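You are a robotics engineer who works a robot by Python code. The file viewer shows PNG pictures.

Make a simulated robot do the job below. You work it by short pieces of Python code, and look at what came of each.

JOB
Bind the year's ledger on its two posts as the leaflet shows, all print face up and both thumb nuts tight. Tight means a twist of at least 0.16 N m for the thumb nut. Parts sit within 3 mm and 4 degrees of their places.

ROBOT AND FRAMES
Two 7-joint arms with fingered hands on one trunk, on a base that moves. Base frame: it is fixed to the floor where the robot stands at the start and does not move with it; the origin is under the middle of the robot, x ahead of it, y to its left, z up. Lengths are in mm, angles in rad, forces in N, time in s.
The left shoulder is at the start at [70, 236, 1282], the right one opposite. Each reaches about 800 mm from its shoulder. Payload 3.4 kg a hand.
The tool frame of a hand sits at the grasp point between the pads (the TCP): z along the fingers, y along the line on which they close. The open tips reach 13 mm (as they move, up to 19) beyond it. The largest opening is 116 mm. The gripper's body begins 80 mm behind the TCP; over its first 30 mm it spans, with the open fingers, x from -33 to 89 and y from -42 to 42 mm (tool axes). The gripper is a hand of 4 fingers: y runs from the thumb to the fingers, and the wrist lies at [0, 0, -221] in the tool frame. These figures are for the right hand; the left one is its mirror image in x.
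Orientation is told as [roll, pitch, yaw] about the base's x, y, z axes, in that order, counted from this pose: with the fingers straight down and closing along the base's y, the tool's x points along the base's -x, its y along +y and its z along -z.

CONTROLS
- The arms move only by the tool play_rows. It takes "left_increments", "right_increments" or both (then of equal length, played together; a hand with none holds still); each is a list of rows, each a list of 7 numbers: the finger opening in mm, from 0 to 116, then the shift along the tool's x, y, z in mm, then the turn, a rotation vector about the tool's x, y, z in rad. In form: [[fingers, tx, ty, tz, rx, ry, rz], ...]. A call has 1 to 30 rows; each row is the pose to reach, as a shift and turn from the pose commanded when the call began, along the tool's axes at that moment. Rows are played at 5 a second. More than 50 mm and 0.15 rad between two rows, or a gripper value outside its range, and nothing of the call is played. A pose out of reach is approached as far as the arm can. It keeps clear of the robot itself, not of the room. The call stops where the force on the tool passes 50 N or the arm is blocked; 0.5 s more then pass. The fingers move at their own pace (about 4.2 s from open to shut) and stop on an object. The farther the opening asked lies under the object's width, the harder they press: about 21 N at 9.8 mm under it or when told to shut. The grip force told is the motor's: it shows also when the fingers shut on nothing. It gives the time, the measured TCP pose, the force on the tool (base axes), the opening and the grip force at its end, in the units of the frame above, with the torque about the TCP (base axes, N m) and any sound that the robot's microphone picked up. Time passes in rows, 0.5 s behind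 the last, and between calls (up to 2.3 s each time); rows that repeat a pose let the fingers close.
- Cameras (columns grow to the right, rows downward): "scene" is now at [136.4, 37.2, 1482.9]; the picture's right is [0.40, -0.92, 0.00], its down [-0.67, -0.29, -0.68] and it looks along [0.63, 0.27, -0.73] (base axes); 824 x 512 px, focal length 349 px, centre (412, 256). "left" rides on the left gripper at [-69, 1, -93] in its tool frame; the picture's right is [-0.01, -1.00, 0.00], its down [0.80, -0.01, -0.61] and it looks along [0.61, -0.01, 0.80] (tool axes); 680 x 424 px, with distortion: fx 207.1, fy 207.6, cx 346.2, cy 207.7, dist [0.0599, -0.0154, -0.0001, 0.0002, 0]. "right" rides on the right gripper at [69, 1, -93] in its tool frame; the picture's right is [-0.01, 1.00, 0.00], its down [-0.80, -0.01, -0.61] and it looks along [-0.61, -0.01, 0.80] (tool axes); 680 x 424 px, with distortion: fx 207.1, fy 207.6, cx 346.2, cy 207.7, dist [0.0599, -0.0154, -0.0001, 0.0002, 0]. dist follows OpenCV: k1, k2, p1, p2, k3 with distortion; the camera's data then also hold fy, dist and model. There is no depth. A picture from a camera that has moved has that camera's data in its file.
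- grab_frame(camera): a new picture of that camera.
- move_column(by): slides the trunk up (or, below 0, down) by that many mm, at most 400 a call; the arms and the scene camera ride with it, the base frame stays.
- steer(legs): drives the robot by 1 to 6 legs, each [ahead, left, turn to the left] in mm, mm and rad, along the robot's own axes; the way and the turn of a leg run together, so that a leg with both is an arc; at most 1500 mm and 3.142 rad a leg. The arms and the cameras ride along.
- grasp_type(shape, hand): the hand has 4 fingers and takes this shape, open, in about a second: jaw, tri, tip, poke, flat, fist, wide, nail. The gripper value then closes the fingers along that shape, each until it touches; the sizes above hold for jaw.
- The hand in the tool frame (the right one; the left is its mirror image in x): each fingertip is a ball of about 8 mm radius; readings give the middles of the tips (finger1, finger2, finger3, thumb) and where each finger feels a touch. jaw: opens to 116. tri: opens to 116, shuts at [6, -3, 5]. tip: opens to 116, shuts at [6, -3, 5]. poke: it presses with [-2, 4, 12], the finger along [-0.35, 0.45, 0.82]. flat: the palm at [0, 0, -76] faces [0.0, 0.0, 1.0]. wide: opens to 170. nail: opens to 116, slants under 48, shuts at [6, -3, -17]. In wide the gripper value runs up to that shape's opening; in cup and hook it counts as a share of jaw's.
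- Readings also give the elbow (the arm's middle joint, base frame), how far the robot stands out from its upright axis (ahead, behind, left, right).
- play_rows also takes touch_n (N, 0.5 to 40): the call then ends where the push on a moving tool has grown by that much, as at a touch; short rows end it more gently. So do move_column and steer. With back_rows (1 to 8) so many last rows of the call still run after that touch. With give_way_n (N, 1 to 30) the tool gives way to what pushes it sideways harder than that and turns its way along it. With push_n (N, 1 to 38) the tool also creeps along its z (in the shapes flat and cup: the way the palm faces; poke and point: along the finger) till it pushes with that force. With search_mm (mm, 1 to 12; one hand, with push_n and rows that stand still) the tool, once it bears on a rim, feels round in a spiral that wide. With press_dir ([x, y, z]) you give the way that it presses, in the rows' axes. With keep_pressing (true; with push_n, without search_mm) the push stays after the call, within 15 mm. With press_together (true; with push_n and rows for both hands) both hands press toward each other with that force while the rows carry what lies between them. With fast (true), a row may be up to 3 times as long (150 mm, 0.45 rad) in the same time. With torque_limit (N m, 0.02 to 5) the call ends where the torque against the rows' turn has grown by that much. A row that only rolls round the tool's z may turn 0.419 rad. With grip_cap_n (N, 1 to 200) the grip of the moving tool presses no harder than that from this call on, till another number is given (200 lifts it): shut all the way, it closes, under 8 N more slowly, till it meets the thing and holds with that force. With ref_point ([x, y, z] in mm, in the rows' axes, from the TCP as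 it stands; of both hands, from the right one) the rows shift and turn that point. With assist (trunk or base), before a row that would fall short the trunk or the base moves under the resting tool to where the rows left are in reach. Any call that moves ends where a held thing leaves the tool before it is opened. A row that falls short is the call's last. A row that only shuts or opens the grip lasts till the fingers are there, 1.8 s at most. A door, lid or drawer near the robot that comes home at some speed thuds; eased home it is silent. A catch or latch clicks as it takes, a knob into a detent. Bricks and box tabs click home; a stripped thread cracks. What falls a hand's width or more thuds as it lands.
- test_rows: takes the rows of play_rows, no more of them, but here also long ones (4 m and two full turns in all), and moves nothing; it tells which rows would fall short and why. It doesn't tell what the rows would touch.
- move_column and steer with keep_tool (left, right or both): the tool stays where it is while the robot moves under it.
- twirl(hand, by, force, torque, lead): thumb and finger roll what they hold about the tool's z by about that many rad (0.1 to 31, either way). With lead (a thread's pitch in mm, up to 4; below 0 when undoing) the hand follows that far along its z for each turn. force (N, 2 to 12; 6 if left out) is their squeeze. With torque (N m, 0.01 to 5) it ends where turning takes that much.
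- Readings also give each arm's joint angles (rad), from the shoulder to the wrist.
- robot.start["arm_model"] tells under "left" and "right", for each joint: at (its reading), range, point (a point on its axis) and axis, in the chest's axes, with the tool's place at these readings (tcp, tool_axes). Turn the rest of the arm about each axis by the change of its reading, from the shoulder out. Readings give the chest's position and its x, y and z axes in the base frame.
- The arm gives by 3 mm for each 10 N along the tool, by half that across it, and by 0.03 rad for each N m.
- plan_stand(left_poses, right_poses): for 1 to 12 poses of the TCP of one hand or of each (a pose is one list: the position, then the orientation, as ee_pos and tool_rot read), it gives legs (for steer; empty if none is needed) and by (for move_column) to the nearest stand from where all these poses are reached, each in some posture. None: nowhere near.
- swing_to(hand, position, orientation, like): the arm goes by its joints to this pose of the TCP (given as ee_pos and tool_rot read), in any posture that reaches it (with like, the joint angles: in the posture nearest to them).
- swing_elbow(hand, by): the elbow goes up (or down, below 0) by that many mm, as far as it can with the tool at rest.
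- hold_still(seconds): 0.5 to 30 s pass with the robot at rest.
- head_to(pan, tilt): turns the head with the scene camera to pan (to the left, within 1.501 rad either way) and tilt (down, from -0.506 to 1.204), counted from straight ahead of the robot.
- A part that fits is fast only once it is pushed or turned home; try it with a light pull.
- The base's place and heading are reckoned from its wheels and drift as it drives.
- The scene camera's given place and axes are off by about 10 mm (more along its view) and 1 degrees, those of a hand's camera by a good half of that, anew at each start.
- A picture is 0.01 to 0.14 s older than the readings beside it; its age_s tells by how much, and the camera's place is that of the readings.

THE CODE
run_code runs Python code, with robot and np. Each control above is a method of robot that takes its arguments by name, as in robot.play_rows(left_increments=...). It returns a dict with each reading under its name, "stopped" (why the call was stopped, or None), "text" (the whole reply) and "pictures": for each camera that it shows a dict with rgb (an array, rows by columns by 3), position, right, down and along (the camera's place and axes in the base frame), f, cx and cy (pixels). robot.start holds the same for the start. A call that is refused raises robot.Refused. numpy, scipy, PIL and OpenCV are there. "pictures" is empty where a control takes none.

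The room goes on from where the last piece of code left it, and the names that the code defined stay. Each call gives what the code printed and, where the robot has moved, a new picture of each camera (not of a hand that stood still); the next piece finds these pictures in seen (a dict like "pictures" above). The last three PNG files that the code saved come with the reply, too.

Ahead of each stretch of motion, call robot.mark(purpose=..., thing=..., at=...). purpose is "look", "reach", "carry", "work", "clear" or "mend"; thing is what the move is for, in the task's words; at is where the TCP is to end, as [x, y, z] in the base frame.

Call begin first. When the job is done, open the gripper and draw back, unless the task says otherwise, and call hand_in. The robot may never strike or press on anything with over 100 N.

Request:
begin()

```text
The code runs in /workdir/runs/start0.
time: 0.0
left_ee_pos: [476.9, 330.7, 1128.8]
left_tool_rot: [-0.001, 0.001, 0.0]
left_ft_force: [0.4, -0.5, 0.7]
left_wrist_torque: [0.01, 0.0, 0.0]
left_width: 115.9
left_grip_force: 0.0
left_shape: jaw
left_fingertips: [[-18.6, 66.1, 5.1], [18.9, 65.9, 4.8], [19.2, -66.4, 4.8], [-18.4, -66.6, 4.8]]
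left_joint angles: [1.333, 1.091, -1.063, 1.719, -1.639, 1.878, -0.981]
left_elbow: [217.2, 468.7, 1261.6]
right_ee_pos: [348.3, -20.2, 1220.5]
right_tool_rot: [0.001, 0.0, -0.002]
right_ft_force: [-0.4, -0.7, 0.1]
right_wrist_torque: [-0.01, 0.01, 0.0]
right_width: 115.9
right_grip_force: 0.1
right_shape: jaw
right_fingertips: [[18.3, 65.6, 5.3], [-18.7, 66.2, 4.6], [-19.0, -66.0, 4.5], [19.1, -66.4, 5.1]]
right_joint angles: [2.491, 0.346, -1.953, 1.897, -0.747, 1.353, 2.854]
right_elbow: [241.5, -302.9, 1487.1]
trunk travel left (down, up): [-789.0, 151.0]
robot x, y, heading: [-0.7, 1.9, -0.002]
stands out: [573.0, 263.0, 540.0, 365.0]
chest position: [3.4, 1.5, 1281.6]
chest axes: [[1.0, 0.0, -0.0025], [0.0, 1.0, -0.0011], [0.0025, 0.0011, 1.0]]
head pan, tilt: [0.407, 0.819]
at 0 s; pictures: scene, right, left
```

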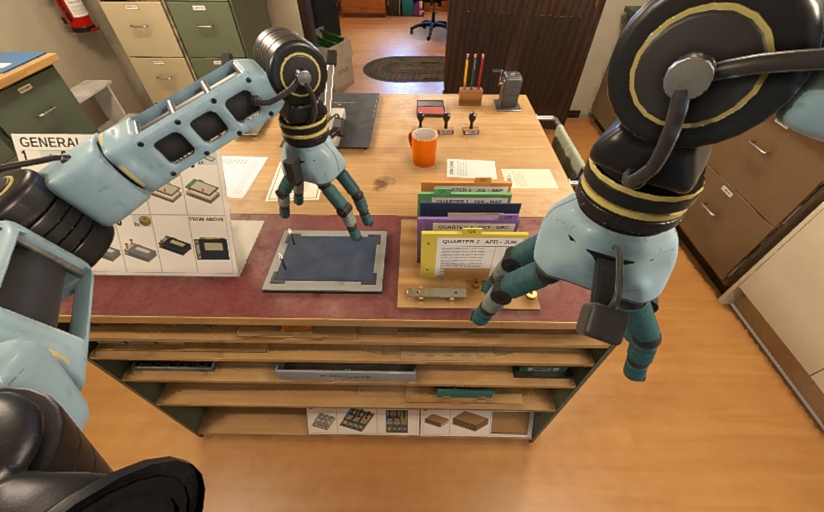

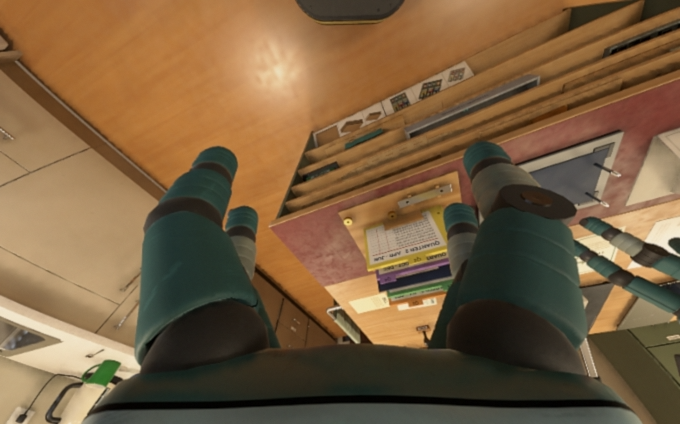

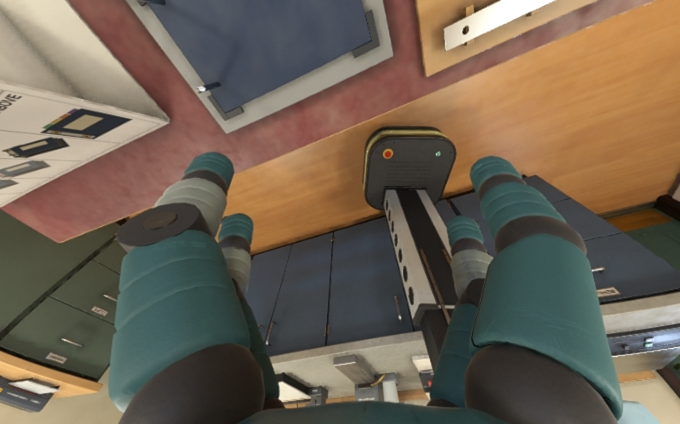

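```python
from PIL import Image
import cv2, json
s=robot.start
print(s.keys())
for k,v in s['pictures'].items():
    print(k,{a:(b if a!='rgb' else b.shape) for a,b in v.items()})
def save(img,name,box=None,z=1):
    im=Image.fromarray(img)
    if box: im=im.crop(box)
    if z!=1: im=im.resize((int(im.width*z),int(im.height*z)),Image.LANCZOS)
    im.save(name)
sc=s['pictures']['scene']['rgb']
save(sc,'a.png',(0,110,290,310),4)
save(sc,'b.png',(380,150,580,330),5)
print(s['arm_model'])
```

```text
dict_keys(['stopped', 'text', 'time', 'left_ee_pos', 'left_tool_rot', 'left_ft_force', 'left_wrist_torque', 'left_width', 'left_grip_force', 'left_shape', 'left_fingertips', 'left_joint angles', 'left_elbow', 'right_ee_pos', 'right_tool_rot', 'right_ft_force', 'right_wrist_torque', 'right_width', 'right_grip_force', 'right_shape', 'right_fingertips', 'right_joint angles', 'right_elbow', 'trunk travel left (down, up)', 'robot x, y, heading', 'stands out', 'chest position', 'chest axes', 'head pan, tilt', 'pictures', 'arm_model'])
scene {'position': array([ 136.4,   37.2, 1482.9]), 'right': array([ 0.3952, -0.9186,  0.    ]), 'down': array([-0.6726, -0.2893, -0.6811]), 'along': array([ 0.6257,  0.2691, -0.7322]), 'f': 348.7, 'cx': 412.0, 'cy': 256.0, 'age_s': 0.091, 'rgb': (512, 824, 3)}
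right {'position': array([ 280. ,  -18.8, 1313.7]), 'right': array([ 0.0098,  1.    , -0.0012]), 'down': array([ 0.7954, -0.007 ,  0.6061]), 'along': array([ 0.6061, -0.007 , -0.7954]), 'f': 207.1, 'cx': 346.2, 'cy': 207.7, 'fy': 207.6, 'dist': array([ 0.0599, -0.0154, -0.0001,  0.0002,  0.    ]), 'model': 'radial', 'age_s': 0.1, 'rgb': (424, 680, 3)}
left {'position': array([ 546.7,  331.8, 1221.3]), 'right': array([ 0.0112, -1.    ,  0.    ]), 'down': array([-0.7941, -0.0089,  0.6077]), 'along': array([-0.6077, -0.0069, -0.7941]), 'f': 207.1, 'cx': 346.2, 'cy': 207.7, 'fy': 207.6, 'dist': array([ 0.0599, -0.0154, -0.0001,  0.0002,  0.    ]), 'model': 'radial', 'age_s': 0.08, 'rgb': (424, 680, 3)}
{'left': {'at': [1.33343, 1.0917, -1.06291, 1.71967, -1.63869, 1.87763, -0.98088], 'range': [[-1.15192, 2.96706], [-0.40143, 2.56563], [-2.56563, 2.56563], [0.03491, 2.51327], [-2.86234, 2.86234], [-2.00713, 2.00713], [-3.00197, 3.00197]], 'point': [[66.8, 167.8, 0.4], [66.8, 234.7, 0.5], [103.6, 307.5, -8.2], [214.3, 465.9, -20.2], [307.5, 437.8, 7.6], [470.8, 328.4, 70.5], [471.0, 328.4, 15.5]], 'axis': [[0.0, -1.0, -0.0011], [0.2327, -0.0011, 0.9725], [-0.4483, -0.8875, 0.1063], [0.2163, -0.2231, -0.9505], [-0.7912, 0.5303, -0.3046], [0.556, 0.8312, 0.0027], [-0.0038, -0.0008, 1.0]], 'slides': [False, False, False, False, False, False, False], 'tcp': [471.7, 328.5, -150.9], 'tool_axes': [[-1.0, -0.0004, -0.0038], [-0.0004, 1.0, 0.0008], [0.0038, 0.0008, -1.0]]}, 'right': {'at': [2.49076, 0.34627, -1.95233, 1.8963, -0.74787, 1.35263, 2.85274], 'range': [[-1.15192, 2.96706], [-0.40143, 2.56563], [-2.56563, 2.56563], [0.03491, 2.51327], [-2.86234, 2.86234], [-2.00713, 2.00713], [-3.00197, 3.00197]], 'point': [[66.8, -170.6, 0.1], [66.8, -237.5, 0.0], [113.4, -265.4, 61.5], [236.1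, -305.5, 205.7], [283.2, -215.9, 205.6], [340.9, -22.7, 161.4], [341.2, -22.6, 106.4]], 'axis': [[0.0, -1.0, -0.0011], [0.7971, 0.0007, -0.6039], [0.5681, -0.3403, 0.7494], [-0.6634, 0.3495, 0.6616], [0.2798, 0.9359, -0.2139], [-0.9583, 0.2856, -0.0037], [0.0043, 0.0015, -1.0]], 'slides': [False, False, False, False, False, False, False], 'tcp': [341.9, -22.4, -60.0], 'tool_axes': [[-1.0, 0.0009, -0.0043], [0.0009, 1.0, 0.0015], [0.0043, 0.0015, -1.0]]}}
at 0 s; pictures: a.png, b.png
```

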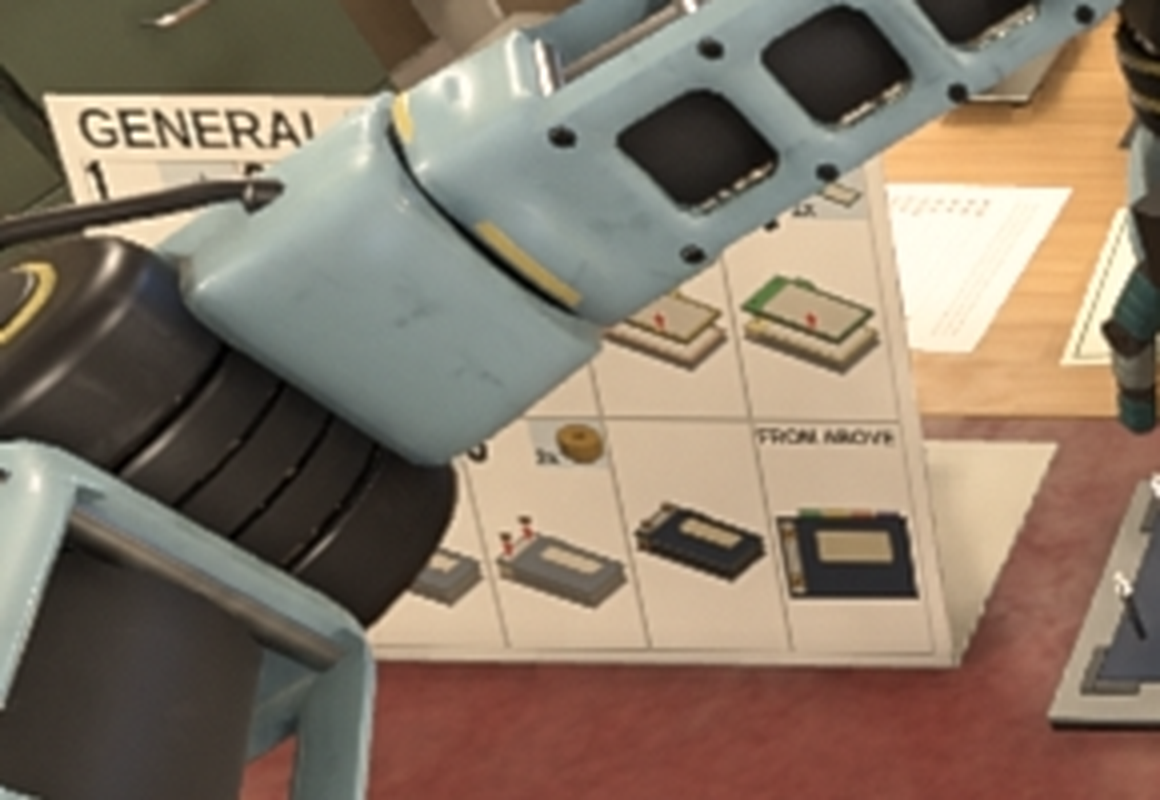

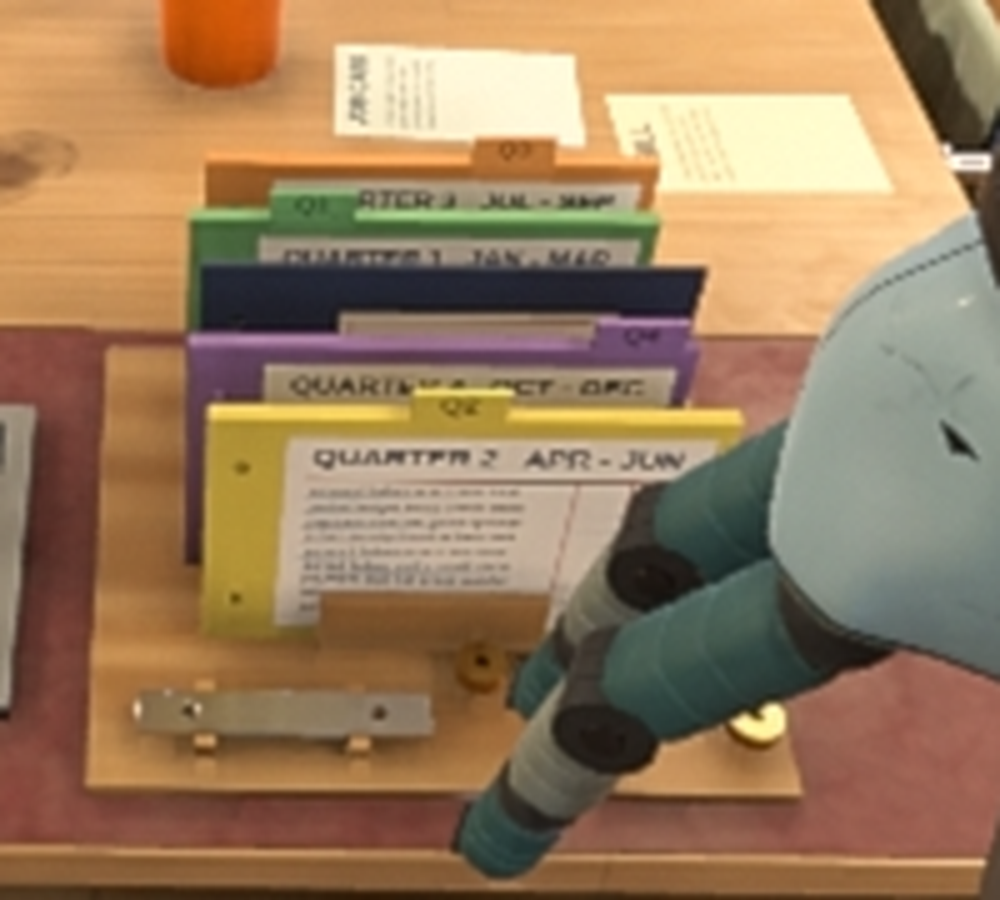

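```python
from scipy.spatial.transform import Rotation as Rot
def ray(c,u,v):
    if 'dist' in c:
        K=np.array([[c['f'],0,c['cx']],[0,c['fy'],c['cy']],[0,0,1.]])
        p=cv2.undistortPointsIter(np.array([[[u,v]]],float),K,np.array(c['dist']),None,None,(3,100,1e-9))[0,0]
    else: p=np.array([(u-c['cx'])/c['f'],(v-c['cy'])/c['f']])
    d=p[0]*np.array(c['right'])+p[1]*np.array(c['down'])+np.array(c['along'])
    return np.array(c['position']),d/np.linalg.norm(d)
def onz(c,u,v,z):
    o,d=ray(c,u,v); return o+d*(z-o[2])/d[2]
def proj(c,P):
    P=np.atleast_2d(P)-c['position']
    x=P@c['right']/(P@c['along']); y=P@c['down']/(P@c['along'])
    if 'dist' in c:
        k1,k2,p1,p2,k3=c['dist']; r2=x*x+y*y; f=1+k1*r2+k2*r2**2+k3*r2**3
        x,y=x*f+2*p1*x*y+p2*(r2+2*x*x),y*f+p1*(r2+2*y*y)+2*p2*x*y
    return np.stack([c['cx']+c['f']*x,c['cy']+c.get('fy',c['f'])*y],-1)
def tri(*obs):
    A=np.zeros((3,3));b=np.zeros(3);R=[]
    for c,u,v in obs:
        o,d=ray(c,u,v);M=np.eye(3)-np.outer(d,d);A+=M;b+=M@o;R.append((o,M))
    P=np.linalg.solve(A,b)
    return P,[round(float(np.linalg.norm(M@(P-o))),1) for o,M in R]
np.set_printoptions(precision=3,suppress=True,linewidth=160)
P0=s['pictures']
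save(P0['left']['rgb'],'a.png',(0,0,340,212),4)
save(P0['right']['rgb'],'b.png',(320,110,680,330),4)
save(sc,'c.png',(240,200,420,330),6)
```

```text
at 0 s; pictures: a.png, b.png, c.png
```

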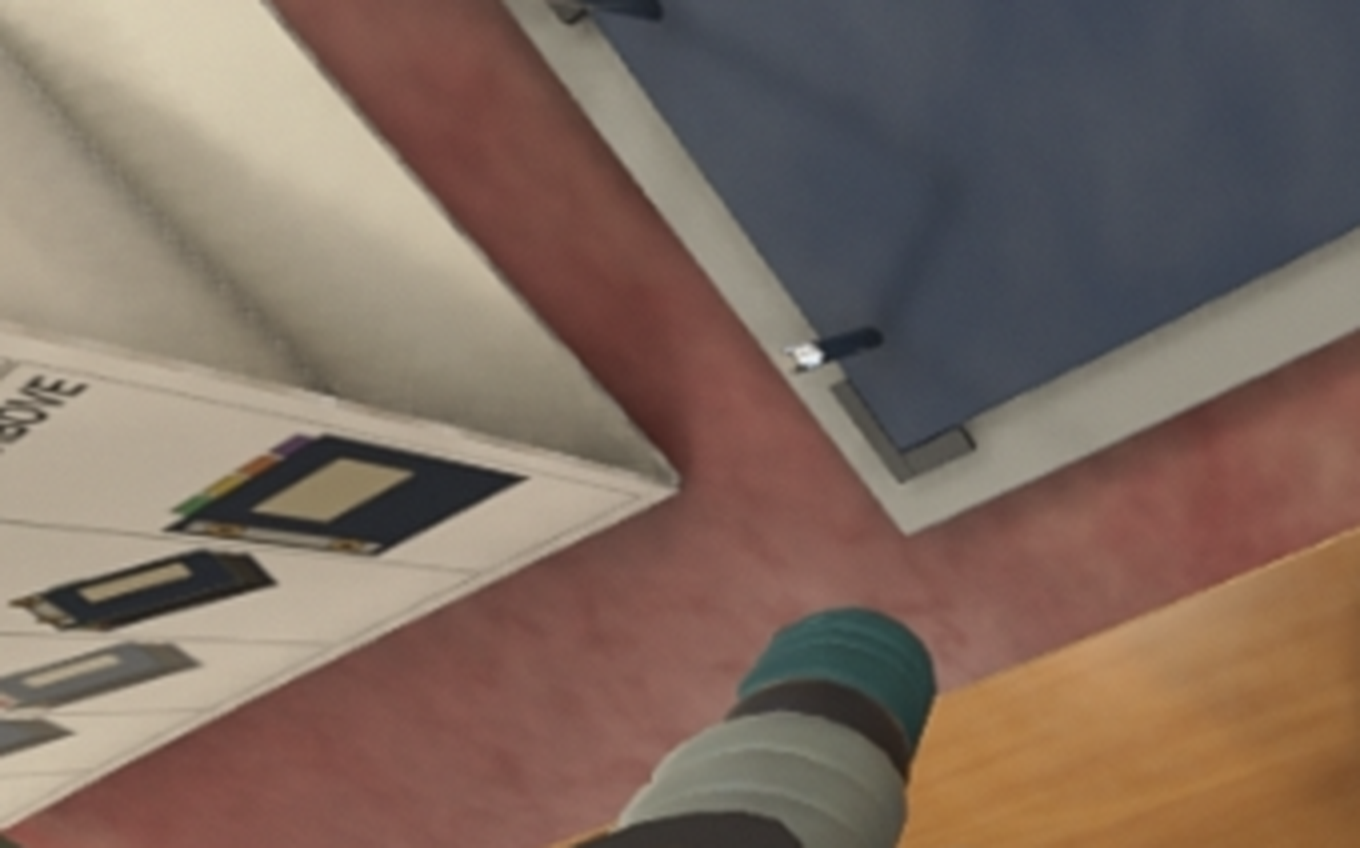

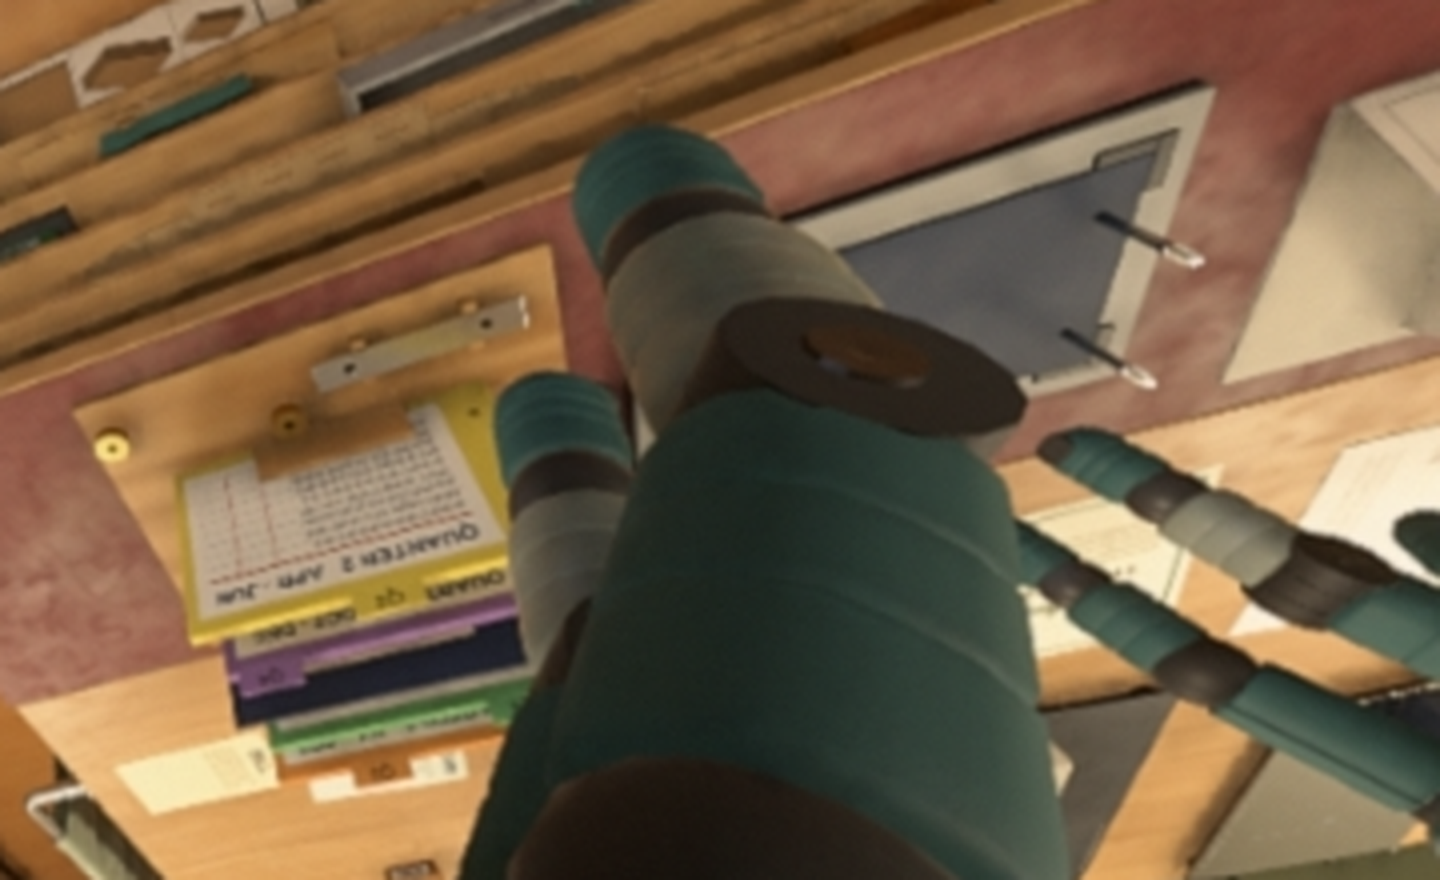

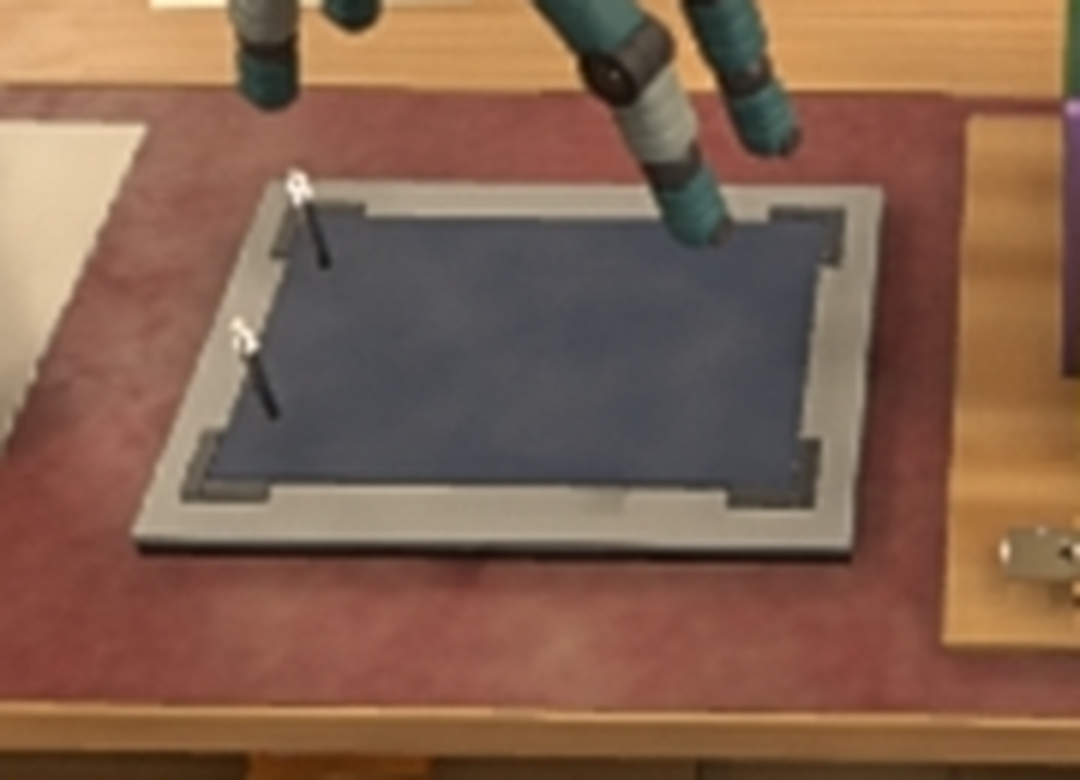

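```python
S,L,R=P0['scene'],P0['left'],P0['right']
sp=lambda x,y:(S,240+x/6-.5,200+y/6-.5)
sb=lambda x,y:(S,380+x/5-.5,150+y/5-.5)
lp=lambda x,y:(L,x/4-.5,y/4-.5)
rp=lambda x,y:(R,320+x/4-.5,110+y/4-.5)
print('jig FL',tri(sp(133,535),lp(908,535),rp(1215,88)))
print('cover FL',tri(sp(207,478),lp(902,452),rp(1163,140)))
print('post near base',tri(sp(274,416),lp(875,338),rp(1100,216)))
print('post near tip',tri(sp(238,322),lp(792,358),rp(1200,264)))
print('post far base',tri(sp(325,266),lp(652,10),rp(1066,333)))
print('post far tip',tri(sp(295,174),rp(1155,385)))
print('leaflet corner',tri((S,958/4,110+665/4),lp(680,487),rp(1340,108)))
print('tray FL',tri(sb(87,787),(L,426,75),rp(550,245)))
print('tray FR',tri(sb(802,795),rp(75,410)))
print('nut1',tri(sb(481,661),rp(289,424)))
print('nut2',tri(sb(760,717),rp(112,448)))
print('bar h1',tri(sb(191,710),rp(487,323),(L,465.5,30.5)))
print('bar h2',tri(sb(379,712),rp(350,369)))
print('Q2 TR',tri(sb(743,415),rp(192,640)))
print('Q2 lower hole',tri(sb(236,598),rp(474,412)))
print('Q4 TR',tri(sb(698,338),rp(226,668)))
print('cover TR',tri(sb(708,268),rp(238,725)))
```

```text
jig FL (array([431.309, 522.194, 879.683]), [2.8, 1.4, 4.0])
cover FL (array([460.537, 513.977, 880.699]), [4.9, 3.1, 7.8])
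post near base (array([497.843, 509.557, 881.907]), [2.4, 2.5, 4.7])
post near tip (array([498.568, 509.284, 933.616]), [2.5, 3.0, 5.3])
post far base (array([575.531, 544.643, 878.453]), [2.8, 3.5, 5.8])
post far tip (array([555.808, 518.057, 953.248]), [1.0, 1.0])
leaflet corner (array([445.201, 604.089, 870.631]), [5.4, 3.4, 4.0])
tray FL (array([509.197, 227.988, 881.3  ]), [4.0, 7.7, 3.8])
tray FR (array([631.055, -44.733, 869.033]), [1.9, 1.9])
nut1 (array([631.595,  98.218, 886.529]), [0.8, 0.8])
nut2 (array([646.133, -19.249, 891.456]), [1.8, 1.8])
bar h1 (array([552.161, 199.277, 897.159]), [4.0, 4.4, 8.4])
bar h2 (array([585.774, 130.131, 888.561]), [0.7, 0.7])
Q2 TR (array([ 671.45 ,   25.128, 1026.452]), [1.0, 1.0])
Q2 lower hole (array([602.894, 202.989, 911.009]), [0.6, 0.6])
Q4 TR (array([745.985,  52.08 , 995.165]), [1.1, 1.1])
cover TR (array([ 744.945,   55.375, 1033.56 ]), [0.2, 0.2])
at 0 s; pictures: none, as the robot has not moved
```

```python
a=onz(S,100,317.0,870);b=onz(S,570,321.5,870);print(a,b)
e1=onz(S,240,200+703/6-.5,870);e2=onz(S,579,150+852/5-.5,870)
TH=np.arctan2(e2[0]-e1[0],-(e2[1]-e1[1]));print('desk yaw',TH)
def Rz(t): return Rot.from_euler('z',t).as_matrix()
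def Ry(t): return Rot.from_euler('y',t).as_matrix()
def Rx(t): return Rot.from_euler('x',t).as_matrix()
D=lambda p:Rz(-TH)@np.array(p,float)
B=lambda p:Rz(TH)@np.array(p,float)
def onplane(c,u,v,n,p0):
    o,d=ray(c,u,v); return o+d*((np.array(p0)-o)@n)/(d@n)
print('edge',D(e1),D(e2))
for n,o,z in [('cov FL',sp(207,478),881),('cov FR',sp(797,487),881),('cov BR',sp(825,222),881),('cov BL',sp(300,216),881),('post n',sp(274,416),881),('post f',sp(325,266),881),('tray FL',sb(87,787),878),('tray FR',sb(802,795),878),('tray BL',sb(107,348),878),('Q2 BL',sb(201,636),878),('Q4 BL',sb(184,565),878)]:
    print(n,D(onz(*o,z)))
q=onz(*sb(201,636),878)
for n,o in [('Q2 TL',sb(207,420)),('Q2 TR',sb(743,425)),('h1',sb(242,467)),('h2',sb(236,598))]: print(n,D(onplane(*o,B([1,0,0]),q)))
for n,o in [('Q2',sb(207,412)),('Q4',sb(188,341)),('cov',sb(201,266)),('Q1',sb(190,216)),('Q3',sb(206,157)),('Q3r',sb(660,162))]: print(n,D(onz(*o,1020)))
print('leaf TR',D(onplane(S,217,135,B([0,1,0]),onz(S,239.5,276,870))),D(onz(S,239.5,276,870)))
for z in(0,150,250,300): print('base front',z,onz(L,410,127,z),onz(R,350,24,z))
print(tri((L,410,129),(R,350,22)))
```

```text
[247.578 786.209 870.   ] [ 619.821 -106.36   870.   ]
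desk yaw 0.3951143149873612
edge [535.16  341.594 870.   ] [ 535.16  -356.335  870.   ]
cov FL [626.414 293.616 881.   ]
cov FR [624.588  74.927 881.   ]
cov BR [765.333  75.785 881.   ]
cov BL [766.486 294.268 881.   ]
post n [656.901 276.665 881.   ]
post f [737.344 276.773 881.   ]
tray FL [557.518  17.94  878.   ]
tray FR [ 556.84  -279.381  878.   ]
tray BL [834.972  18.683 878.   ]
Q2 BL [639.592 -29.941 878.   ]
Q4 BL [682.31  -22.193 878.   ]
Q2 TL [ 639.592  -30.144 1011.171]
Q2 TR [ 639.592 -240.452 1010.696]
h1 [639.592 -44.764 985.259]
h2 [639.592 -44.841 904.3  ]
Q2 [ 634.75   -29.948 1020.   ]
Q4 [ 676.524  -22.539 1020.   ]
cov [ 724.814  -27.981 1020.   ]
Q1 [ 759.495  -23.32  1020.   ]
Q3 [ 803.541  -30.56  1020.   ]
Q3r [ 801.973 -235.708 1020.   ]
leaf TR [ 790.481  380.538 1135.77 ] [643.675 380.538 870.   ]
base front 0 [190.245 -33.655   0.   ] [206.735  -2.239   0.   ]
base front 150 [234.025  11.23  150.   ] [215.1   -4.13 150.  ]
base front 250 [263.211  41.154 250.   ] [220.677  -5.39  250.   ]
base front 300 [277.805  56.115 300.   ] [223.466  -6.021 300.   ]
(array([207.705,  -4.735,  99.645]), [2.0, 2.0])
at 0 s; pictures: none, as the robot has not moved
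```

```python
from scipy.optimize import least_squares
AM=s['arm_model']
R0=np.diag([-1.,1,-1])
def rpy2R(r): return Rot.from_euler('xyz',r).as_matrix()@R0
def R2rpy(M): return Rot.from_matrix(M@R0.T).as_euler('xyz')
def rodr(a,t):
    K=np.array([[0,-a[2],a[1]],[a[2],0,-a[0]],[-a[1],a[0],0]]);return np.eye(3)+np.sin(t)*K+(1-np.cos(t))*K@K
def fk(h,q):
    m=AM[h];Rm=np.eye(3);t=np.zeros(3);pts=[]
    for i in range(7):
        p=np.array(m['point'][i]);a=np.array(m['axis'][i]);a=a/np.linalg.norm(a)
        pts.append(Rm@p+t)
        Q=rodr(a,q[i]-m['at'][i]); t=t+Rm@(p-Q@p); Rm=Rm@Q
    return Rm@np.array(m['tcp'])+t,Rm@np.array(m['tool_axes']).T,np.array(pts)
def ik(h,p,M,q0=None,w=1.0,wm=0.0):
    m=AM[h];rg=np.array(m['range']);q0=np.array(m['at'] if q0 is None else q0)
    q0=np.clip(q0,rg[:,0]+.03,rg[:,1]-.03)
    mid=rg.mean(1);hw=(rg[:,1]-rg[:,0])/2
    def f(q):
        a,b,_=fk(h,q);return np.r_[a-p,300*Rot.from_matrix(b@M.T).as_rotvec(),w*(q-q0),wm*((q-mid)/hw)**4]
    r=least_squares(f,q0,bounds=(rg[:,0]+.02,rg[:,1]-.02),max_nfev=60)
    return r.x,np.linalg.norm(r.fun[:6]),np.min(np.minimum(r.x-rg[:,0],rg[:,1]-r.x))
chest=np.array([240+4,60,1282.])
def chk(h,name,p,M,q0=None):
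    q,e,mg=ik(h,np.array(p)-chest,M,q0,1,3);print(h,name,q,'err %.1f margin %.2f'%(e,mg),'elbow',(fk(h,q)[2][3]+chest).round());return q
for yaw in(np.pi/2,-np.pi/2):
    print('yaw',yaw)
    q=np.array(AM['right']['at']); q[6]=(q[6]-yaw+np.pi)%(2*np.pi)-np.pi
    for p in([643,-190,1000],[811,-190,1000],[811,-190,1160],[643,-190,1160],[620,50,1150]):
        q=chk('right',p,p,Rz(yaw)@R0,q)
    q=chk('right','tilt30',[640,50,1120],Ry(.5)@Rz(yaw)@R0,q)
    q=chk('right','tilt45',[640,50,1080],Ry(.78)@Rz(yaw)@R0,q)
    q=np.array(AM['left']['at']); q[6]=(q[6]+yaw+np.pi)%(2*np.pi)-np.pi
    for p in([697,220,890],[697,220,960]):
        q=chk('left',p,p,Rz(yaw)@R0,q)
    q=chk('left','45',[600,150,1040],Ry(-.78)@Rz(yaw)@R0,q)
    q=chk('left','60',[610,150,1070],Ry(-1.07)@Rz(yaw)@R0,q)
    q=chk('left','90',[620,150,1100],Ry(-np.pi/2)@Rz(yaw)@R0,q)
```

```text
yaw 1.5707963267948966
right [643, -190, 1000] [ 1.667  1.147 -1.88   2.1   -1.648  1.362  0.955] err 0.0 margin 0.41 elbow [ 448. -415. 1287.]
right [811, -190, 1000] [ 1.541  0.671 -1.725  1.235 -1.535  1.403  0.562] err 0.0 margin 0.60 elbow [ 542. -325. 1271.]
right [811, -190, 1160] [ 1.916  0.637 -1.83   1.191 -1.297  1.631  0.526] err 0.0 margin 0.38 elbow [ 535. -318. 1355.]
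right [643, -190, 1160] [ 2.086  1.128 -1.825  2.061 -1.278  1.661  0.918] err 0.0 margin 0.35 elbow [ 438. -413. 1346.]
right [620, 50, 1150] [ 2.045  0.352 -1.762  1.849 -1.144  1.44   1.425] err 0.0 margin 0.57 elbow [ 550. -245. 1399.]
right tilt30 [ 1.864  0.18  -1.881  1.314 -0.788  1.661  1.044] err 0.0 margin 0.35 elbow [ 575. -200. 1353.]
right tilt45 [ 1.689  0.031 -1.972  0.97  -0.647  1.835  0.876] err 0.1 margin 0.17 elbow [ 584. -159. 1304.]
left [697, 220, 890] [ 1.136  0.715 -1.552  1.677 -1.928  1.346  0.999] err 0.0 margin 0.66 elbow [ 516.  452. 1189.]
left [697, 220, 960] [ 1.372  0.766 -1.643  1.791 -1.756  1.399  1.046] err 0.0 margin 0.61 elbow [ 523.  464. 1238.]
left 45 [ 1.8    0.394 -2.12   2.493 -2.441  1.603  2.245] err 22.3 margin 0.02 elbow [ 569.  377. 1328.]
left 60 [ 1.969  0.06  -2.299  2.493 -2.506  1.766  2.62 ] err 27.7 margin 0.02 elbow [ 571.  290. 1372.]
left 90 [ 2.131 -0.306 -2.494  2.477 -2.496  1.987  2.982] err 32.1 margin 0.02 elbow [ 539.  196. 1399.]
yaw -1.5707963267948966
right [643, -190, 1000] [ 1.671  1.146 -1.885  2.1   -1.647  1.36  -2.186] err 0.0 margin 0.41 elbow [ 449. -415. 1287.]
right [811, -190, 1000] [ 1.537  0.671 -1.718  1.234 -1.54   1.406 -2.579] err 0.0 margin 0.42 elbow [ 542. -325. 1270.]
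right [811, -190, 1160] [ 1.889  0.642 -1.784  1.191 -1.328  1.65  -2.611] err 0.0 margin 0.36 elbow [ 536. -319. 1350.]
right [643, -190, 1160] [ 2.065  1.13  -1.801  2.061 -1.284  1.669 -2.222] err 0.0 margin 0.34 elbow [ 439. -413. 1344.]
right [620, 50, 1150] [ 2.034  0.354 -1.752  1.848 -1.153  1.449 -1.713] err 0.0 margin 0.56 elbow [ 551. -246. 1397.]
right tilt30 [ 1.844  0.186 -1.852  1.314 -0.813  1.675 -2.084] err 0.0 margin 0.33 elbow [ 576. -201. 1349.]
right tilt45 [ 1.669  0.038 -1.934  0.969 -0.682  1.847 -2.25 ] err 0.1 margin 0.16 elbow [ 585. -161. 1299.]
left [697, 220, 890] [ 1.162  0.715 -1.584  1.677 -1.912  1.329 -2.136] err 0.0 margin 0.68 elbow [ 518.  453. 1193.]
left [697, 220, 960] [ 1.391  0.765 -1.666  1.791 -1.745  1.387 -2.094] err 0.0 margin 0.62 elbow [ 524.  464. 1242.]
left 45 [ 1.881  0.347 -2.168  2.493 -2.401  1.549 -0.835] err 22.4 margin 0.02 elbow [ 568.  365. 1349.]
left 60 [ 2.098 -0.06  -2.336  2.493 -2.41   1.663 -0.395] err 27.8 margin 0.02 elbow [ 555.  258. 1403.]
left 90 [ 2.154 -0.381 -2.522  2.493 -2.441  1.987 -0.031] err 22.4 margin 0.02 elbow [ 530.  177. 1400.]
at 0 s; pictures: none, as the robot has not moved
```

```python
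# section frame columns u,v,n in desk frame
SR=np.array([[0,-1,0],[0,0,1],[-1,0,0.]]).T
SF=np.array([[0,-1,0],[1,0,0],[0,0,1.]]).T
GL=np.array([[1,0,0],[0,-1,0],[0,0,-1.]]).T   # left tool in section frame
GR=np.array([[1,0,0],[0,0,1],[0,-1,0.]]).T
qLp=ik('left',np.array([697,220,960])-chest,SF@GL,[1.37,.77,-1.64,1.79,-1.76,1.4,1.05],1,3)[0]
qRp=ik('right',np.array([727,-200,1160])-chest,SR@GR,[2,.9,-1.83,1.6,-1.29,1.65,.7],1,3)[0]
res=[]
import itertools,time
t0=time.time()
for psi,tau,x,y,z in itertools.product([-.5,-.8,-1.1],[.4,.7],[620,680,740],[40,110],[1080,1130]):
    M=Rz(psi)@Ry(tau)@SR
    pl=np.array([x,y,z]);pr=pl+M@np.array([110,48,0])
    ql,el,ml=ik('left',pl-chest,M@GL,qLp,1,3)
    ql2,el2,ml2=ik('left',pl+M[:,2]*60-chest,M@GL,ql,1,3)
    qr,er,mr=ik('right',pr-chest,M@GR,qRp,1,3)
    res.append((np.abs(ql-qLp).sum()+np.abs(qr-qRp).sum(),psi,tau,x,y,z,max(el,er,el2),ml,ml2,mr))
res=np.array(res);ok=res[(res[:,6]<1)&(res[:,7:].min(1)>.2)]
print(time.time()-t0);print(ok[np.argsort(ok[:,0])][:25])
```

```text
6.9058003425598145
[[   3.957   -0.8      0.7    740.      40.    1130.       0.035    0.417    0.249    0.402]
 [   4.164   -0.8      0.7    740.      40.    1080.       0.041    0.439    0.246    0.466]
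 [   4.428   -1.1      0.7    740.      40.    1130.       0.01     0.543    0.417    0.658]
 [   4.692   -1.1      0.7    740.      40.    1080.       0.011    0.564    0.415    0.725]
 [   5.278   -1.1      0.4    740.      40.    1130.       0.018    0.469    0.319    0.625]
 [   5.54    -1.1      0.7    740.     110.    1130.       0.011    0.483    0.392    0.768]
 [   5.62    -1.1      0.4    740.      40.    1080.       0.014    0.525    0.364    0.639]
 [   5.645   -1.1      0.7    740.     110.    1080.       0.011    0.505    0.39     0.782]
 [   6.671   -1.1      0.4    740.     110.    1130.       0.022    0.436    0.33     0.712]
 [   7.023   -1.1      0.4    740.     110.    1080.       0.03     0.493    0.373    0.731]]
at 0 s; pictures: none, as the robot has not moved
```

```python
nrm=B([266,0,-147]);nrm/=np.linalg.norm(nrm)
print('leaf TL',D(onplane(S,11,134,nrm,B([644,380,870]))))
def segd(p,q,a,b):
    ts=np.linspace(0,1,40)[:,None];P=a+(b-a)*ts
    d=q-p;t=np.clip(((P-p)@d)/(d@d),0,1);return np.min(np.linalg.norm(P-(p+t[:,None]*d),axis=1))
def vis(base,hd,q,pan):
    T=lambda p:Rz(hd)@np.array(p,float)+np.array([base[0],base[1],0])
    cam=T([55+89*np.cos(pan),89*np.sin(pan),1483])
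    tcp,M,pts=fk('left',q);c=np.array([3,1,1282.])
    caps=[(pts[1],pts[3],55),(pts[3],pts[5],50),(pts[5],tcp-M[:,2]*60,55),(tcp-M[:,1]*70,tcp+M[:,1]*70,30)]
    out=[]
    for v in np.linspace(1,0,6):
        row=''
        for y in np.linspace(790,380,14):
            p=np.array([644+147*v,y,870+266*v])
            row+='#' if any(segd(cam,p,T(a+c),T(b+c))<r for a,b,r in caps) else '.'
        out.append(row)
    return out
q0=np.array(AM['left']['at'])
qa=ik('left',np.array([697,220,1030])-chest,SF@GL,qLp,1,3)[0]
M=Rz(-.8)@Ry(.7)@SR
qb=ik('left',np.array([680,110,1080])+M[:,2]*60-chest,M@GL,qLp,1,3)[0]
print(qb,fk('left',qb)[2][[3,5]]+chest)
cs=[vis((0,0),-TH,q0,.407),vis((0,0),0,q0,.4),vis((120,30),0,q0,.5),vis((240,60),0,q0,.7),vis((0,0),-TH,qa,.6),vis((0,0),0,qa,.4),vis((240,60),0,qa,.7),vis((240,60),0,qb,.7)]
for i in range(6): print('  '.join(c[i] for c in cs))
```

```text
leaf TL [ 790.649  798.266 1135.365]
[ 1.536  1.238 -1.623  2.493 -2.109  0.776  0.654] [[ 427.093  543.874 1277.524]
 [ 547.819  264.363 1262.601]]
..############  ##########....  ############..  ######..######  ...###########  ..............  ##############  ..............
#############.  ###########...  ####..#######.  ####....######  .#############  .......#######  ##############  ....##########
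##########....  ##.#########..  ##.....#######  #.............  ##############  ##############  ########......  ##############
#######.......  ....########..  ......########  ..............  ##############  ##############  ##............  ##############
####..........  ....##########  ..............  ..............  ##########....  #############.  #.............  ############..
####..........  ..............  ..............  ..............  #########.....  #######.......  #.............  #####.........
at 0 s; pictures: none, as the robot has not moved
```

```python
for bx,by in((215,100),(230,100)):
    chest=np.array([bx+4,by,1282.])
    print('\n'.join(vis((bx,by),0,q0,.7)))
    q=qRp
    for p in([643,-200,1000],[811,-200,1000],[811,-200,1165],[643,-200,1165],[590,-70,900],[590,-250,890],[657,277,930],[737,277,930]):
        q=chk('right',p,p,SR@GR,q)
    q=chk('left','place',[697,220,890],SF@GL,qLp)
    for psi,tau,pl in((-1.0,.7,[730,120,1070]),(-1.0,.8,[730,120,1070]),(-.9,.9,[730,130,1060])):
        M=Rz(psi)@Ry(tau)@SR;pl=np.array(pl,float)
        chk('left','ho',pl,M@GL,qLp);chk('left','pre',pl+50*M[:,2],M@GL,qLp);chk('right','ho',pl+M@[110,48,0],M@GR,qRp)
```

```text
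#####.######..
##.....#######
..............
..............
..............
..............
right [643, -200, 1000] [ 1.565  1.219 -1.757  1.97  -1.647  1.397  0.758] err 0.0 margin 0.54 elbow [ 406. -384. 1276.]
right [811, -200, 1000] [ 1.509  0.65  -1.679  1.015 -1.536  1.424  0.365] err 0.0 margin 0.58 elbow [ 520. -280. 1265.]
right [811, -200, 1165] [ 1.888  0.606 -1.826  0.954 -1.319  1.666  0.327] err 0.0 margin 0.34 elbow [ 516. -270. 1351.]
right [643, -200, 1165] [ 2.082  1.183 -1.835  1.926 -1.319  1.706  0.734] err 0.0 margin 0.30 elbow [ 402. -380. 1339.]
right [590, -70, 900] [ 1.294  0.887 -1.805  2.046 -1.944  1.265  1.238] err 0.0 margin 0.47 elbow [ 471. -332. 1223.]
right [590, -250, 890] [ 1.089  1.369 -1.605  1.976 -1.878  1.153  0.674] err 0.0 margin 0.54 elbow [ 359. -400. 1243.]
right [657, 277, 930] [ 1.227 -0.381 -1.572  0.798 -1.891  1.414  1.201] err 14.8 margin 0.02 elbow [ 515.   -9. 1201.]
right [737, 277, 930] [ 1.276 -0.381 -1.571  0.611 -1.827  1.32   1.014] err 48.7 margin 0.02 elbow [ 519.   -9. 1212.]
left place [ 1.274  0.542 -1.706  1.51  -1.814  1.274  1.022] err 0.0 margin 0.73 elbow [ 523.  451. 1207.]
left ho [ 1.313  0.856 -1.503  1.974 -1.921  0.658  0.193] err 0.0 margin 0.54 elbow [ 481.  522. 1234.]
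left pre [ 1.345  1.007 -1.449  2.105 -1.814  0.706  0.14 ] err 0.0 margin 0.41 elbow [ 453.  551. 1248.]
right ho [ 1.658  0.713 -1.71   1.574 -0.813  1.329  1.738] err 0.0 margin 0.68 elbow [ 511. -295. 1298.]
left ho [ 1.361  0.805 -1.503  1.939 -1.863  0.783  0.186] err 0.0 margin 0.57 elbow [ 492.  512. 1241.]
left pre [ 1.399  0.939 -1.441  2.061 -1.767  0.845  0.152] err 0.0 margin 0.45 elbow [ 468.  539. 1255.]
right ho [ 1.606  0.724 -1.696  1.521 -0.737  1.343  1.656] err 0.0 margin 0.66 elbow [ 509. -297. 1287.]
left ho [ 1.404  0.773 -1.539  1.938 -1.921  0.892  0.344] err 0.0 margin 0.58 elbow [ 499.  505. 1248.]
left pre [ 1.457  0.891 -1.481  2.06  -1.83   0.961  0.324] err 0.0 margin 0.45 elbow [ 479.  530. 1264.]
right ho [ 1.544  0.617 -1.706  1.306 -0.645  1.464  1.465] err 0.0 margin 0.54 elbow [ 525. -273. 1272.]
#####..#####..
##.....#######
..............
..............
..............
..............
right [643, -200, 1000] [ 1.556  1.263 -1.752  2.035 -1.662  1.401  0.779] err 0.0 margin 0.48 elbow [ 410. -390. 1275.]
right [811, -200, 1000] [ 1.513  0.718 -1.681  1.136 -1.548  1.42   0.419] err 0.0 margin 0.59 elbow [ 525. -296. 1266.]
right [811, -200, 1165] [ 1.911  0.675 -1.831  1.081 -1.318  1.66   0.383] err 0.0 margin 0.35 elbow [ 521. -287. 1352.]
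right [643, -200, 1165] [ 2.088  1.228 -1.823  1.99  -1.317  1.72   0.759] err 0.0 margin 0.29 elbow [ 407. -386. 1334.]
right [590, -70, 900] [ 1.28   0.911 -1.808  2.101 -1.975  1.273  1.273] err 0.0 margin 0.41 elbow [ 481. -336. 1221.]
right [590, -250, 890] [ 1.064  1.411 -1.601  2.03  -1.899  1.141  0.693] err 0.0 margin 0.48 elbow [ 363. -403. 1246.]
right [657, 277, 930] [ 1.215 -0.381 -1.572  0.838 -1.905  1.433  1.24 ] err 9.7 margin 0.02 elbow [ 529.   -9. 1198.]
right [737, 277, 930] [ 1.268 -0.381 -1.571  0.643 -1.838  1.337  1.046] err 41.6 margin 0.02 elbow [ 533.   -9. 1210.]
left place [ 1.27   0.573 -1.713  1.584 -1.835  1.276  1.068] err 0.0 margin 0.73 elbow [ 534.  459. 1207.]
left ho [ 1.306  0.883 -1.506  2.038 -1.972  0.665  0.25 ] err 0.0 margin 0.48 elbow [ 490.  528. 1234.]
left pre [ 1.344  1.038 -1.456  2.168 -1.854  0.706  0.19 ] err 0.0 margin 0.35 elbow [ 461.  556. 1250.]
right ho [ 1.662  0.752 -1.71   1.653 -0.823  1.303  1.77 ] err 0.0 margin 0.70 elbow [ 519. -304. 1298.]
left ho [ 1.359  0.833 -1.51   2.003 -1.903  0.787  0.239] err 0.0 margin 0.51 elbow [ 502.  518. 1242.]
left pre [ 1.4    0.969 -1.447  2.124 -1.797  0.846  0.198] err 0.0 margin 0.39 elbow [ 477.  544. 1256.]
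right ho [ 1.608  0.766 -1.696  1.603 -0.748  1.314  1.685] err 0.0 margin 0.69 elbow [ 518. -307. 1287.]
left ho [ 1.402  0.799 -1.543  2.002 -1.954  0.901  0.392] err 0.0 margin 0.51 elbow [ 509.  511. 1248.]
left pre [ 1.457  0.918 -1.484  2.123 -1.854  0.967  0.368] err 0.0 margin 0.39 elbow [ 489.  535. 1264.]
right ho [ 1.543  0.665 -1.703  1.401 -0.656  1.428  1.494] err 0.0 margin 0.58 elbow [ 533. -284. 1272.]
at 0 s; pictures: none, as the robot has not moved
```

```python
for bx,by,bz in((215,190,1282),(245,190,1282),(245,215,1282)):
    chest=np.array([bx+4,by,bz*1.])
    print(bx,by);print('\n'.join(vis((bx,by),0,q0,.7)))
    q=qRp
    for p in([811,-200,1000],[811,-200,1165],[590,-267,890],[657,277,930],[737,277,930]):
        q=chk('right',p,p,SR@GR,q)
    q=chk('left','place',[697,220,890],SF@GL,qLp)
    for psi,tau,pl in((-1.0,.75,[730,160,1060]),):
        M=Rz(psi)@Ry(tau)@SR;pl=np.array(pl,float)
        chk('left','ho',pl,M@GL,qLp);chk('left','pre',pl+50*M[:,2],M@GL,qLp);chk('right','ho',pl+M@[110,48,0],M@GR,qRp)
cs=[vis((x,y),0,q0,.7) for x,y in((150,190),(170,200),(190,200),(200,215),(150,130))]
for i in range(6): print('  '.join(c[i] for c in cs))
```

```text
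215 190
##.######.....
....#######...
..............
..............
..............
..............
right [811, -200, 1000] [ 1.527  0.72  -1.736  0.842 -1.466  1.407  0.116] err 0.0 margin 0.60 elbow [ 510. -206. 1268.]
right [811, -200, 1165] [ 1.87   0.67  -1.831  0.766 -1.358  1.692  0.079] err 0.0 margin 0.31 elbow [ 509. -196. 1344.]
right [590, -267, 890] [ 1.184  1.499 -1.704  1.762 -1.709  1.072  0.301] err 0.0 margin 0.75 elbow [ 329. -318. 1260.]
right [657, 277, 930] [ 1.328 -0.067 -1.701  1.192 -1.755  1.38   1.292] err 0.0 margin 0.33 elbow [ 548.   -1. 1214.]
right [737, 277, 930] [ 1.305 -0.312 -1.625  0.556 -1.73   1.374  0.891] err 0.2 margin 0.09 elbow [ 528.   64. 1215.]
left place [ 1.28   0.263 -1.72   1.327 -1.795  1.291  1.117] err 0.0 margin 0.66 elbow [ 545.  468. 1201.]
left ho [ 1.352  0.667 -1.551  1.887 -2.015  0.722  0.342] err 0.0 margin 0.63 elbow [ 513.  571. 1233.]
left pre [ 1.391  0.808 -1.499  2.036 -1.937  0.779  0.32 ] err 0.0 margin 0.48 elbow [ 493.  603. 1248.]
right ho [ 1.621  0.834 -1.718  1.557 -0.78   1.392  1.606] err 0.0 margin 0.61 elbow [ 490. -231. 1288.]
245 190
##..######....
....########..
..............
..............
..............
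..............
right [811, -200, 1000] [ 1.549  0.873 -1.748  1.104 -1.496  1.393  0.225] err 0.0 margin 0.61 elbow [ 513. -239. 1273.]
right [811, -200, 1165] [ 1.927  0.831 -1.848  1.048 -1.36   1.683  0.195] err 0.0 margin 0.32 elbow [ 510. -231. 1346.]
right [590, -267, 890] [ 1.172  1.592 -1.728  1.866 -1.741  1.041  0.319] err 0.0 margin 0.65 elbow [ 335. -321. 1269.]
right [657, 277, 930] [ 1.331 -0.029 -1.72   1.338 -1.773  1.383  1.403] err 0.0 margin 0.37 elbow [ 580.  -11. 1214.]
right [737, 277, 930] [ 1.318 -0.178 -1.664  0.872 -1.732  1.378  1.076] err 0.1 margin 0.22 elbow [ 571.   29. 1214.]
left place [ 1.279  0.316 -1.74   1.479 -1.83   1.294  1.222] err 0.0 margin 0.71 elbow [ 572.  483. 1201.]
left ho [ 1.332  0.71  -1.549  2.012 -2.114  0.757  0.452] err 0.0 margin 0.50 elbow [ 536.  581. 1230.]
left pre [ 1.381  0.853 -1.502  2.157 -2.018  0.803  0.423] err 0.0 margin 0.36 elbow [ 514.  612. 1247.]
right ho [ 1.622  0.922 -1.714  1.714 -0.803  1.347  1.661] err 0.0 margin 0.66 elbow [ 504. -248. 1288.]
245 215
#...#####.....
...########...
..............
..............
..............
..............
right [811, -200, 1000] [ 1.542  0.885 -1.743  1.04  -1.488  1.396  0.149] err 0.0 margin 0.61 elbow [ 511. -216. 1272.]
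right [811, -200, 1165] [ 1.919  0.84  -1.846  0.98  -1.374  1.692  0.119] err 0.0 margin 0.32 elbow [ 509. -208. 1344.]
right [590, -267, 890] [ 1.173  1.605 -1.727  1.796 -1.694  1.032  0.224] err 0.0 margin 0.72 elbow [ 331. -297. 1270.]
right [657, 277, 930] [ 1.348  0.062 -1.735  1.438 -1.769  1.37   1.414] err 0.0 margin 0.46 elbow [ 583.  -11. 1218.]
right [737, 277, 930] [ 1.339 -0.069 -1.688  1.009 -1.715  1.366  1.106] err 0.0 margin 0.33 elbow [ 579.   25. 1217.]
left place [ 1.277  0.232 -1.739  1.411 -1.822  1.299  1.237] err 0.0 margin 0.63 elbow [ 576.  485. 1200.]
left ho [ 1.348  0.622 -1.566  1.969 -2.153  0.771  0.515] err 0.0 margin 0.54 elbow [ 549.  586. 1231.]
left pre [ 1.397  0.761 -1.519  2.122 -2.068  0.822  0.497] err 0.0 margin 0.39 elbow [ 531.  618. 1247.]
right ho [ 1.628  0.977 -1.721  1.709 -0.798  1.388  1.615] err 0.0 margin 0.62 elbow [ 492. -233. 1288.]
########......  ########......  ########......  #.######......  ##########....
..######......  ...#####......  ...#######....  ...#######....  #...######....
..#########...  ..########....  ...#######....  ...#######....  ....#########.
..............  ..............  ..............  ..............  ..............
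..............  ..............  ..............  ..............  ..............
..............  ..............  ..............  ..............  ..............
at 0 s; pictures: none, as the robot has not moved
```

```python
tgt=B([230,205,0])-np.array([-.7,1.9,0]);th=TH+.002
al=Rz(-th/2+.002)@tgt/(np.sin(th/2)/(th/2));print(al)
robot.mark(purpose="reach",thing="the ledger on the desk",at=list(map(float,B([707,535,1129]))))
r=robot.steer(legs=[[float(al[0]),float(al[1]),float(th)]])
print(r['text'])
r=robot.head_to(pan=0.08,tilt=0.95)
print(r['text'])
```

```text
[186.583 245.954   0.   ]
time: 2.2
left_ee_pos: [453.2, 757.8, 1130.4]
left_tool_rot: [0.001, 0.003, 0.392]
left_ft_force: [0.3, -0.2, 0.9]
left_wrist_torque: [-0.01, 0.03, 0.02]
left_width: 115.9
left_grip_force: 0.0
left_shape: jaw
left_fingertips: [[-18.6, 66.1, 5.1], [18.9, 65.9, 4.8], [19.2, -66.4, 4.8], [-18.4, -66.6, 4.8]]
left_joint angles: [1.335, 1.089, -1.063, 1.721, -1.637, 1.88, -0.977]
left_elbow: [162.3, 790.3, 1263.0]
right_ee_pos: [467.9, 382.6, 1221.4]
right_tool_rot: [0.002, -0.001, 0.392]
right_ft_force: [0.6, -0.8, 0.0]
right_wrist_torque: [0.01, 0.03, 0.02]
right_width: 115.9
right_grip_force: 0.1
right_shape: jaw
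right_fingertips: [[18.3, 65.6, 5.3], [-18.7, 66.2, 4.6], [-19.0, -66.0, 4.5], [19.1, -66.4, 5.1]]
right_joint angles: [2.492, 0.351, -1.953, 1.899, -0.747, 1.354, 2.852]
right_elbow: [479.0, 82.8, 1487.4]
trunk travel left (down, up): [-789.0, 151.0]
robot x, y, heading: [139.9, 271.8, 0.391]
stands out: [572.0, 263.0, 537.0, 370.0]
chest position: [141.7, 273.1, 1282.8]
chest axes: [[0.9233, 0.3842, -0.0016], [-0.3842, 0.9233, 0.0014], [0.002, -0.0007, 1.0]]
head pan, tilt: [0.407, 0.819]
time: 3.4
left_ee_pos: [452.8, 761.1, 1128.3]
left_tool_rot: [-0.002, 0.0, 0.395]
left_ft_force: [0.2, 0.2, 0.0]
left_wrist_torque: [-0.03, -0.04, -0.01]
left_width: 115.9
left_grip_force: 0.0
left_shape: jaw
left_fingertips: [[-18.6, 66.1, 5.1], [18.9, 65.9, 4.8], [19.2, -66.4, 4.8], [-18.4, -66.6, 4.8]]
left_joint angles: [1.333, 1.091, -1.063, 1.719, -1.637, 1.88, -0.979]
left_elbow: [162.3, 790.3, 1263.0]
right_ee_pos: [468.7, 388.0, 1220.5]
right_tool_rot: [-0.001, 0.001, 0.392]
right_ft_force: [-0.5, 0.2, -0.2]
right_wrist_torque: [0.0, 0.0, -0.05]
right_width: 115.9
right_grip_force: 0.0
right_shape: jaw
right_fingertips: [[18.3, 65.6, 5.3], [-18.7, 66.2, 4.6], [-19.0, -66.0, 4.5], [19.1, -66.4, 5.1]]
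right_joint angles: [2.491, 0.346, -1.953, 1.895, -0.747, 1.354, 2.852]
right_elbow: [480.8, 86.6, 1485.6]
trunk travel left (down, up): [-789.0, 151.0]
robot x, y, heading: [139.9, 271.9, 0.391]
stands out: [573.0, 263.0, 540.0, 366.0]
chest position: [141.9, 275.8, 1282.9]
chest axes: [[0.9232, 0.3842, -0.0024], [-0.3842, 0.9232, -0.001], [0.0019, 0.0018, 1.0]]
head pan, tilt: [0.084, 0.948]
at 3 s; pictures: scene, right, left
```

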